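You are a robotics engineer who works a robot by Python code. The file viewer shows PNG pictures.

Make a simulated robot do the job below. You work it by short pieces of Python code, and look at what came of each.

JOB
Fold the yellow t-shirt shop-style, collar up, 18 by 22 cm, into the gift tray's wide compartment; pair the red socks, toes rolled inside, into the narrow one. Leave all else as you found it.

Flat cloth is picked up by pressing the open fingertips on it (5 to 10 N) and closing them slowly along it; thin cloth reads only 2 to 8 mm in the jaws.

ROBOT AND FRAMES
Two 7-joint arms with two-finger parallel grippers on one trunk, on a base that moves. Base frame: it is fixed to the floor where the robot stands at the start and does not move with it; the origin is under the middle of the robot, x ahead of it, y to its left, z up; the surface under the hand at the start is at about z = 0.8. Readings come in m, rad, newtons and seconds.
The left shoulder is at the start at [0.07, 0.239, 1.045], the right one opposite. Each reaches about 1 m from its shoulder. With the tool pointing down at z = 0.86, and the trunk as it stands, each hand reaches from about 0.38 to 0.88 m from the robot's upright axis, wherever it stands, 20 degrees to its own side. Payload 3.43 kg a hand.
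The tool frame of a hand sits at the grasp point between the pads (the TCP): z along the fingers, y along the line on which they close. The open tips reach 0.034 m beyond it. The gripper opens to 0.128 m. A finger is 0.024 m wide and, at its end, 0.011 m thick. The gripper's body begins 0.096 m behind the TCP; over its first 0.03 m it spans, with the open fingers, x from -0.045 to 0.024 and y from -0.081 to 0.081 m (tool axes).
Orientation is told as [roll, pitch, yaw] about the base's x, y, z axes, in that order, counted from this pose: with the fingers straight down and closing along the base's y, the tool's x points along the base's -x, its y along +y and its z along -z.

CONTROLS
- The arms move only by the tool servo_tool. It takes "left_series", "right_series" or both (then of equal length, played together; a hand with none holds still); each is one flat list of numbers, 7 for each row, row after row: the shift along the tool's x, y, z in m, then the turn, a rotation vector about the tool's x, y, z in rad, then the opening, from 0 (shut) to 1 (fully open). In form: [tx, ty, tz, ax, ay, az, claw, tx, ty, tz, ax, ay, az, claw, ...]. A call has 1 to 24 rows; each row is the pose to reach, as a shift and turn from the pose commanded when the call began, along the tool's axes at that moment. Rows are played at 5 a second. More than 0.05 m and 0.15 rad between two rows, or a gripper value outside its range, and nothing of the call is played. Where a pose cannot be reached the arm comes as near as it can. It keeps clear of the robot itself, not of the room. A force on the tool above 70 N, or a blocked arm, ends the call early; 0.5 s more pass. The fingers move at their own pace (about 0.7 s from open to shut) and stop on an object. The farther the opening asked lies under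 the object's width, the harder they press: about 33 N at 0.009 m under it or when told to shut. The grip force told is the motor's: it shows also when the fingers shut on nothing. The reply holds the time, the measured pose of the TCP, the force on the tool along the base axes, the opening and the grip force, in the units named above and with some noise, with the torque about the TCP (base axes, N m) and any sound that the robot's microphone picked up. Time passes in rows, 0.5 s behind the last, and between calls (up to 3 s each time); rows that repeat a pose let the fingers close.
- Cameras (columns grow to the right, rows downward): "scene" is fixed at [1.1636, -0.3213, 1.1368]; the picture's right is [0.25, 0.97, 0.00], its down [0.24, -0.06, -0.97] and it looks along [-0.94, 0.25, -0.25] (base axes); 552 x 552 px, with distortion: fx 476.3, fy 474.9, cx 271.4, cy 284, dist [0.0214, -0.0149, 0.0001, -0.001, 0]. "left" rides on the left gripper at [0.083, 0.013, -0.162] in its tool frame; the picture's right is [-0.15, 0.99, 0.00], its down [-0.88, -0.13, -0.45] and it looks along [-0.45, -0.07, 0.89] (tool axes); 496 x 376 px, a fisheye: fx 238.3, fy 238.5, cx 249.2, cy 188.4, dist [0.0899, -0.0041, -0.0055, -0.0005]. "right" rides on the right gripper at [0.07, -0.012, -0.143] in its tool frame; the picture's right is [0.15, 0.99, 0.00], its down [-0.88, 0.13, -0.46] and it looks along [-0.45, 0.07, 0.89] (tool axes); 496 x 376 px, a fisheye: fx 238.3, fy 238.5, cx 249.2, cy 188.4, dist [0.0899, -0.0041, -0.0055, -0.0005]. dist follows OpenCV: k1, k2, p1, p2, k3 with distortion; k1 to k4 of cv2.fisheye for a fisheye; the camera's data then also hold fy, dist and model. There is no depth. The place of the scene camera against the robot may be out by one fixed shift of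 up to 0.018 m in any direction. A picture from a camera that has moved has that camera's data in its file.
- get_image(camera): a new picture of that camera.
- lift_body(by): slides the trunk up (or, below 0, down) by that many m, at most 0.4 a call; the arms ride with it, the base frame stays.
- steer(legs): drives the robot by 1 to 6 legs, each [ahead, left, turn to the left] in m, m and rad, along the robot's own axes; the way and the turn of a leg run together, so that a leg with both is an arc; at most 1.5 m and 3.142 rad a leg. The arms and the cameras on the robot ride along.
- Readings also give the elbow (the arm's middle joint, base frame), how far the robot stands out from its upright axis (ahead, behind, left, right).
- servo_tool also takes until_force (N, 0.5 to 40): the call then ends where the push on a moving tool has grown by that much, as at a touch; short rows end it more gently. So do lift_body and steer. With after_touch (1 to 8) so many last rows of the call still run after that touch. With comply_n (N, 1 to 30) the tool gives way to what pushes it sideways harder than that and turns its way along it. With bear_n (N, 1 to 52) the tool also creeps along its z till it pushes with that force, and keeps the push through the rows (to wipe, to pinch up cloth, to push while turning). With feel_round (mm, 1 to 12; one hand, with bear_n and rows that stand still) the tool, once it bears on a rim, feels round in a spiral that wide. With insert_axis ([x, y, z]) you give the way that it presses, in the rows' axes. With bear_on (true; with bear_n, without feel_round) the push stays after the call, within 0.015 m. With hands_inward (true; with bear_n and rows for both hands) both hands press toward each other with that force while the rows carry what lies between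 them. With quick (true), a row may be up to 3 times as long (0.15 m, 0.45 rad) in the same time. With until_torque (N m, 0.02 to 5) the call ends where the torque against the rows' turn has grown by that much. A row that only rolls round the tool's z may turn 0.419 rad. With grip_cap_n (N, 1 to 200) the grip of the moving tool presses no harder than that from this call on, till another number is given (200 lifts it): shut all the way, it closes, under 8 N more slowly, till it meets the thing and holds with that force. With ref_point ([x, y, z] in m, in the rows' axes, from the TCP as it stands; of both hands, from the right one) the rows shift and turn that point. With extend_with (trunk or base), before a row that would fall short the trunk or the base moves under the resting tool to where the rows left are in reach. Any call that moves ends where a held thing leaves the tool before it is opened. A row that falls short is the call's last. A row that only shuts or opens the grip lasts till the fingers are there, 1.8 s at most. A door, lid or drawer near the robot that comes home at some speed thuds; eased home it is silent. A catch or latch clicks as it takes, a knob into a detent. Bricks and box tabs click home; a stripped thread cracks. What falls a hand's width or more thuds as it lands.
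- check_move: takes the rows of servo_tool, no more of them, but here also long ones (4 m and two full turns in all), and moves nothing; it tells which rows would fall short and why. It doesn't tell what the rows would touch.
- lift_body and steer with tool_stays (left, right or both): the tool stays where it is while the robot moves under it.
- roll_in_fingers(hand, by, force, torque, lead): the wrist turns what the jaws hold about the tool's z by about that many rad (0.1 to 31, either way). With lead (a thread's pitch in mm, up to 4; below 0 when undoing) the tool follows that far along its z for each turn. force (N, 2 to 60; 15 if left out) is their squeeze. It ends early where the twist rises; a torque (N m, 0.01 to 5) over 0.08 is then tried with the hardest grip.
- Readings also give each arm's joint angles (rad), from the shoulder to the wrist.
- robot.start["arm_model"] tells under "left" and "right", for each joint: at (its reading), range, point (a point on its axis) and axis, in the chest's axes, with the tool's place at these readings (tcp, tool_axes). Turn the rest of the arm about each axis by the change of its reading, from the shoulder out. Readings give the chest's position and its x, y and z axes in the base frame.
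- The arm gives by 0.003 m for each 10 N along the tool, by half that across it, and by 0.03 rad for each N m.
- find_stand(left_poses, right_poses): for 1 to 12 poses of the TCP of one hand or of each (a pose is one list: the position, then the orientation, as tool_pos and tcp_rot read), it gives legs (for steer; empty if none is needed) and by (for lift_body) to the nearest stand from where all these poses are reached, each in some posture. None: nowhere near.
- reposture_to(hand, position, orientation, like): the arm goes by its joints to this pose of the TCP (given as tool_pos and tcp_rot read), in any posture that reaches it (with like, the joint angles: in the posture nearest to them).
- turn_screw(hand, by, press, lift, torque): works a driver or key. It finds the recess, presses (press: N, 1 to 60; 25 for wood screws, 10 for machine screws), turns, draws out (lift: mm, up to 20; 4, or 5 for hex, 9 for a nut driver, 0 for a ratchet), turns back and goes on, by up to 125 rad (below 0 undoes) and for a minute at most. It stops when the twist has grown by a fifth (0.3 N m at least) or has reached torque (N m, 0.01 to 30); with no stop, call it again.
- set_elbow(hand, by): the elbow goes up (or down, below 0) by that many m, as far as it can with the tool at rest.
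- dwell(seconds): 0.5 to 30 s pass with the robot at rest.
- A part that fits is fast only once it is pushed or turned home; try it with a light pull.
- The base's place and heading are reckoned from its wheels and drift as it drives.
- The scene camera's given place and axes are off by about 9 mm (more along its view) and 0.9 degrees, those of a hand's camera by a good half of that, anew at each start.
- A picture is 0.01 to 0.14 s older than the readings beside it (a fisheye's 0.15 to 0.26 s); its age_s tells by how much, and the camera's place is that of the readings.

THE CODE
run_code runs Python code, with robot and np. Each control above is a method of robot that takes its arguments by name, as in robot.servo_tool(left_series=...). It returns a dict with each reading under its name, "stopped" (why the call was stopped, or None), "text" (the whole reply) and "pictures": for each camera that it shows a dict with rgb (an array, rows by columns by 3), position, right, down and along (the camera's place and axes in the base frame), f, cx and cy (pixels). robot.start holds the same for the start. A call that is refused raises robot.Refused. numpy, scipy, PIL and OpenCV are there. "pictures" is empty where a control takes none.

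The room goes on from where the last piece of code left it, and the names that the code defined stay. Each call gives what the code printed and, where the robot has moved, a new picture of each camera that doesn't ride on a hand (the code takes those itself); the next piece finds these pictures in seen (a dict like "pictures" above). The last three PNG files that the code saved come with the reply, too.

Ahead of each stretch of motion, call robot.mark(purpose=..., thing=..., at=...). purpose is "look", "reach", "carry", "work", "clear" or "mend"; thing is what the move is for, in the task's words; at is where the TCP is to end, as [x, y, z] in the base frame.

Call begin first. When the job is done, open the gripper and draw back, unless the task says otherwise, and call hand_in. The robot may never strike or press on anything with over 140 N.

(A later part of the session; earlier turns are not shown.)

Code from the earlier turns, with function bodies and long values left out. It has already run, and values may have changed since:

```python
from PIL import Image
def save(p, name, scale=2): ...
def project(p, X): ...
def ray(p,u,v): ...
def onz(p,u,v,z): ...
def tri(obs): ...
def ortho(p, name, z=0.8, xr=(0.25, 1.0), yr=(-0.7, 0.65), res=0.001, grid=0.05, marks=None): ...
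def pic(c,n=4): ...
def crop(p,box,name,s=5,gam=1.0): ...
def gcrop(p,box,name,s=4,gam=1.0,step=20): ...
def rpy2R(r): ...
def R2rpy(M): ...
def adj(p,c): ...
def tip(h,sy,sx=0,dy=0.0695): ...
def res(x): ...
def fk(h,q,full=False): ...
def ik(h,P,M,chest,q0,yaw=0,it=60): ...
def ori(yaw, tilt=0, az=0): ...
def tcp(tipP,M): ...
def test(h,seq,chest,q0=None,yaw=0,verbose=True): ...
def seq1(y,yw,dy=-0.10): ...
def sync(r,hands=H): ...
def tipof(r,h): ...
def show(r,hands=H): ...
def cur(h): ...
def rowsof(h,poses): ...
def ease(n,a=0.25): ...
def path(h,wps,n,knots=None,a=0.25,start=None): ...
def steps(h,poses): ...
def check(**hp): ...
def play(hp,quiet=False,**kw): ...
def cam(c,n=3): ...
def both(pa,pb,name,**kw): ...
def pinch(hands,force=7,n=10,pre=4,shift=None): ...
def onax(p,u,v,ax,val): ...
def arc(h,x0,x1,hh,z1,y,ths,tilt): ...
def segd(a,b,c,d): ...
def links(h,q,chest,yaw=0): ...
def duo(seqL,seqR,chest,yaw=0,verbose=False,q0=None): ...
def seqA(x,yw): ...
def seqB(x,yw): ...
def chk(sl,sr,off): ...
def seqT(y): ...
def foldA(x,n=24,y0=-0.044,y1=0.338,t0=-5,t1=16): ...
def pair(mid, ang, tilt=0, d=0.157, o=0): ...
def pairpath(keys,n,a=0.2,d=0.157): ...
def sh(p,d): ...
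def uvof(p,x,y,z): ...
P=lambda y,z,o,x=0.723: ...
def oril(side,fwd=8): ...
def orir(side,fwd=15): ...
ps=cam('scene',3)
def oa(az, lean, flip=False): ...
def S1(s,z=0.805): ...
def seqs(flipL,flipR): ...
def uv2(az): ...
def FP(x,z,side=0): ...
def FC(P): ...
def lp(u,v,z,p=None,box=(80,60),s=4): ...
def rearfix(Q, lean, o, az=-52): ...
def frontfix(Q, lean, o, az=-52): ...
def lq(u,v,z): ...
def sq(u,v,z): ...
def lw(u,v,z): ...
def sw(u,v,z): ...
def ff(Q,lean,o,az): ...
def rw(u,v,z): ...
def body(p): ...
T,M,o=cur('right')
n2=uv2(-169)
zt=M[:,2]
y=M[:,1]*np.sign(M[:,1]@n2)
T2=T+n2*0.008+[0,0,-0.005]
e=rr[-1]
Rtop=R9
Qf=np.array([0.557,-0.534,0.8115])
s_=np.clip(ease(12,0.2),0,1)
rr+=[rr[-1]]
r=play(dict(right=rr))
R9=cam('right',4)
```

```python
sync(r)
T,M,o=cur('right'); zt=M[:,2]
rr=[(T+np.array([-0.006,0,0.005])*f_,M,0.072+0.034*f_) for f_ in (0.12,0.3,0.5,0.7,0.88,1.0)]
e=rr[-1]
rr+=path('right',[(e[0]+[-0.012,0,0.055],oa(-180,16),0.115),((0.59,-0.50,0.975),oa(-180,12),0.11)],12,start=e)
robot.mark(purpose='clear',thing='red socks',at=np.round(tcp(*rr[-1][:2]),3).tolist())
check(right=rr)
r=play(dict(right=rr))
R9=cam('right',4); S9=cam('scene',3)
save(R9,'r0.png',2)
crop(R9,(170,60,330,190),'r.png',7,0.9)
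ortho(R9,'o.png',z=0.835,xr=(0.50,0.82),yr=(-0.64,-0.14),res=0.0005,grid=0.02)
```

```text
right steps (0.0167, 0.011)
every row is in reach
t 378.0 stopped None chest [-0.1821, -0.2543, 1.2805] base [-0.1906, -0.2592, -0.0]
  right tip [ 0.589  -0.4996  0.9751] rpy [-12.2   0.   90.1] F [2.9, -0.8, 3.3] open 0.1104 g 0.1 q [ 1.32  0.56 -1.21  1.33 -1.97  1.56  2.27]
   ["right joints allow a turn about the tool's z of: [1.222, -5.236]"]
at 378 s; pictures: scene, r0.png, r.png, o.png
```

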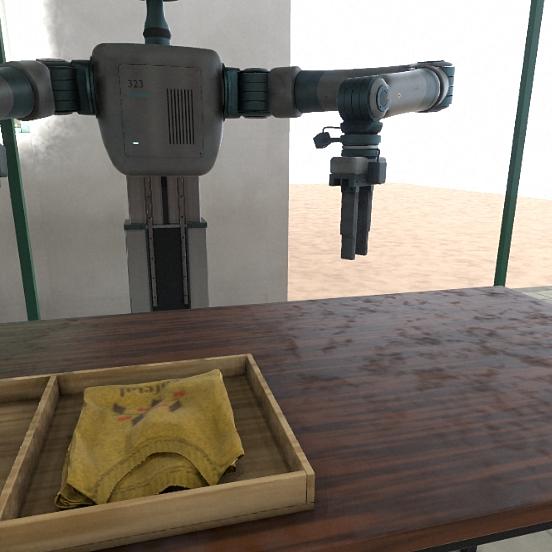

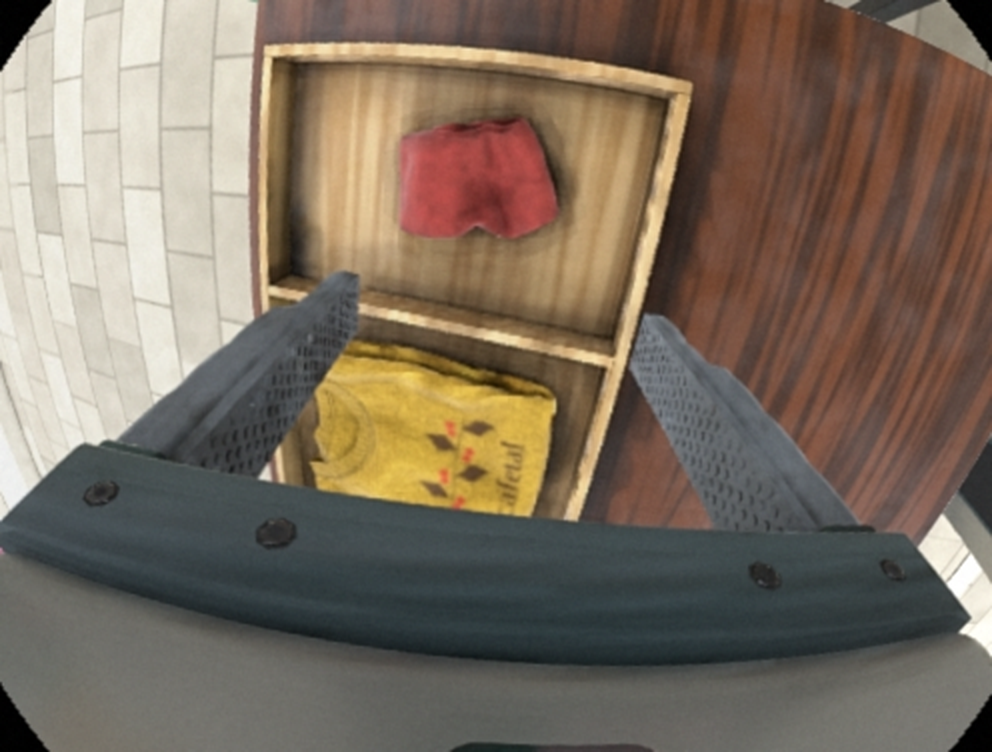

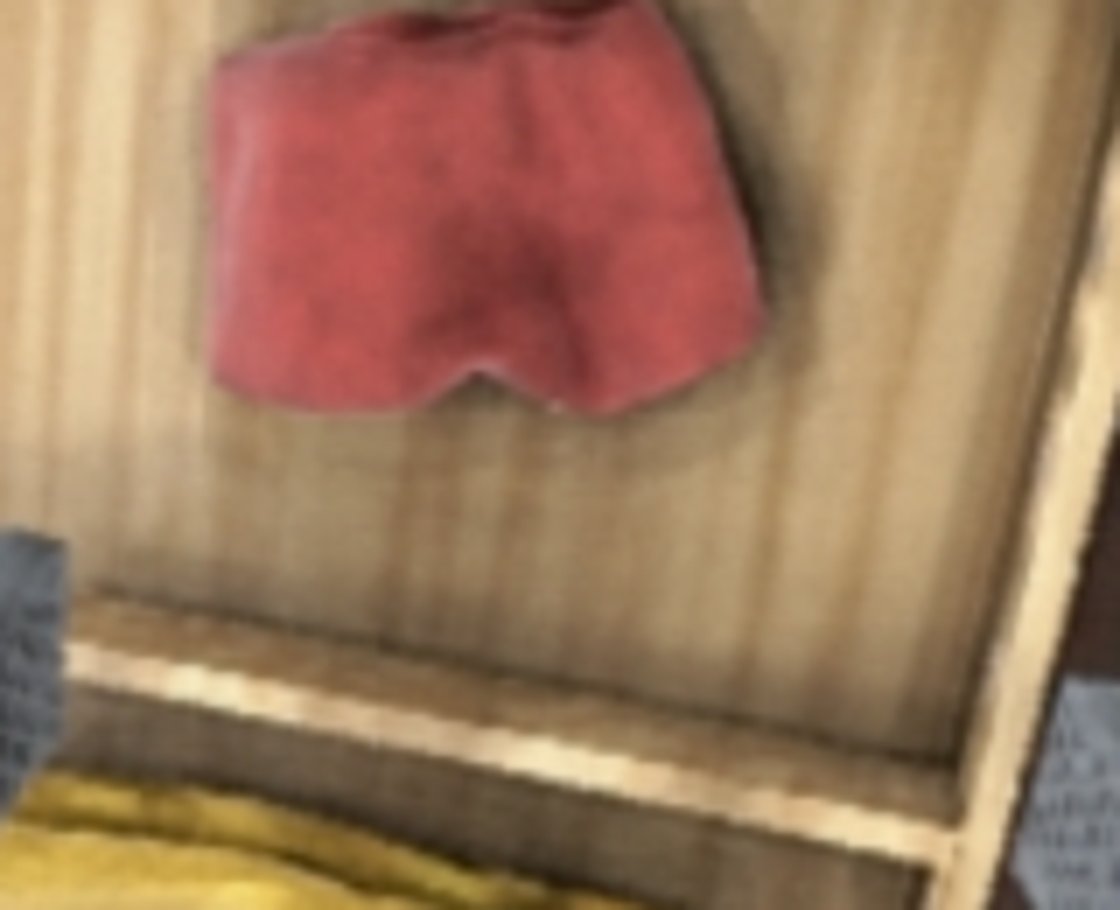

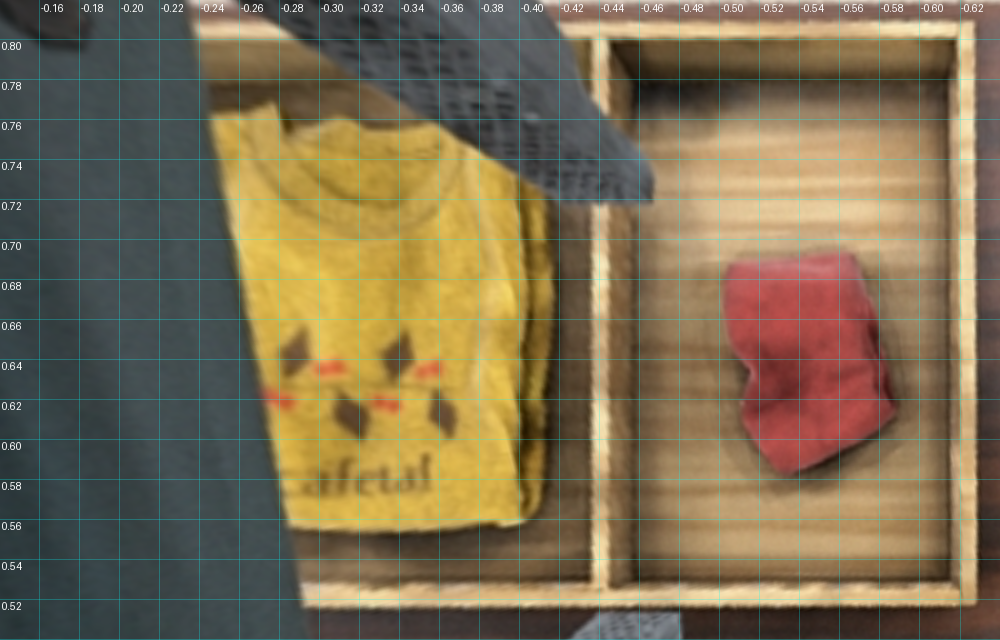

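```python
sync(r); Rprev=R9
robot.mark(purpose='clear',thing='red socks',at=[0.455,-0.48,1.03])
T,M,o=cur('left')
hp=dict(right=path('right',[((0.46,-0.48,1.0),oa(-180,10),0.128)],8),left=path('left',[(T+[-0.01,0,0.03],M,0.128)],8))
check(**hp); r=play(hp)
R9=cam('right',4); S9=cam('scene',4)
save(R9,'r0.png',2)
a=ps['rgb'][340:530,0:330].astype(float); b=S9['rgb'][340:530,0:330].astype(float)
Image.fromarray(np.vstack([a,b,np.clip(np.abs(a-b)*4,0,255)]).astype(np.uint8)).resize((660,1140)).save('d.png')
both(Rprev,R9,'o.png',z=0.835,xr=(0.50,0.82),yr=(-0.64,-0.14),res=0.0006,grid=0.02)
```

```text
right steps (0.0201, 0.006)
left steps (0.0048, 0.0)
every row is in reach
t 380.7 stopped None chest [-0.1825, -0.2544, 1.2805] base [-0.1906, -0.2592, -0.0]
  right tip [ 0.4601 -0.4806  1.    ] rpy [-9.9 -0.2 90. ] F [3.2, -1.0, 4.4] open 0.1277 g 0.1 q [ 1.27  0.71 -1.17  1.82 -1.9   1.72  2.59]
  left tip [0.3702 0.06   0.98  ] rpy [ 0.   0.4 40. ] F [0.9, -0.8, 0.6] open 0.1277 g 0.2 q [ 1.62  0.96 -1.71  1.94  1.56 -1.46  1.67]
   ["left joints allow a turn about the tool's z of: [4.538, -1.222]", "right joints allow a turn about the tool's z of: [0.524, -5.585]"]
at 381 s; pictures: scene, r0.png, d.png, o.png
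```

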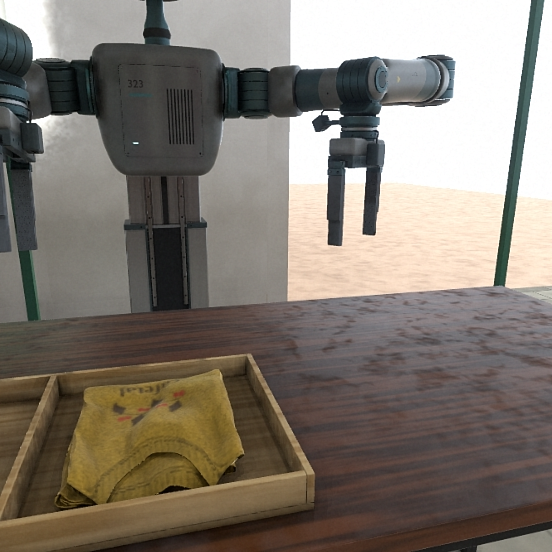

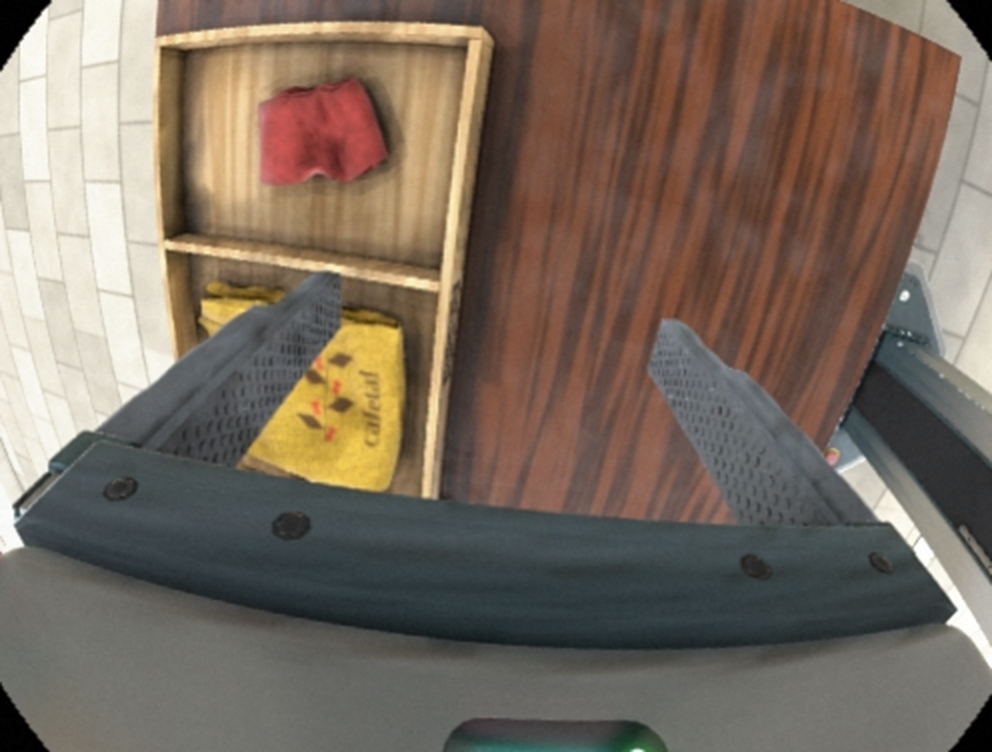

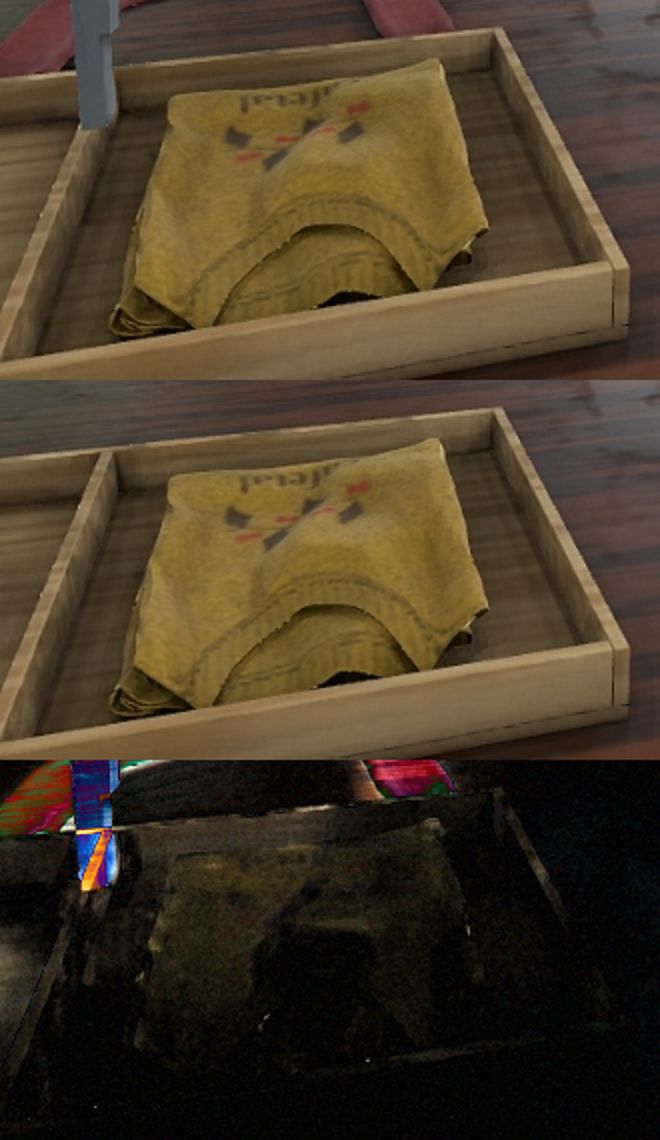

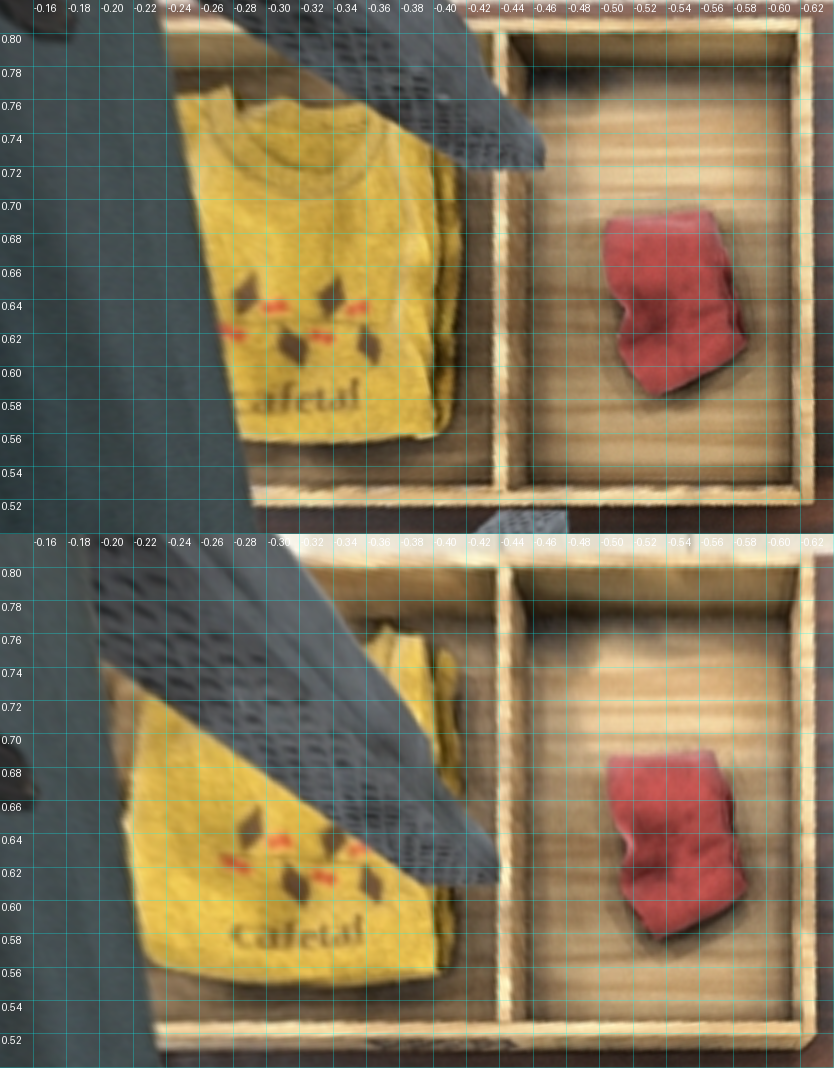

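Request:
hand_in()

```text
Handed in.
```

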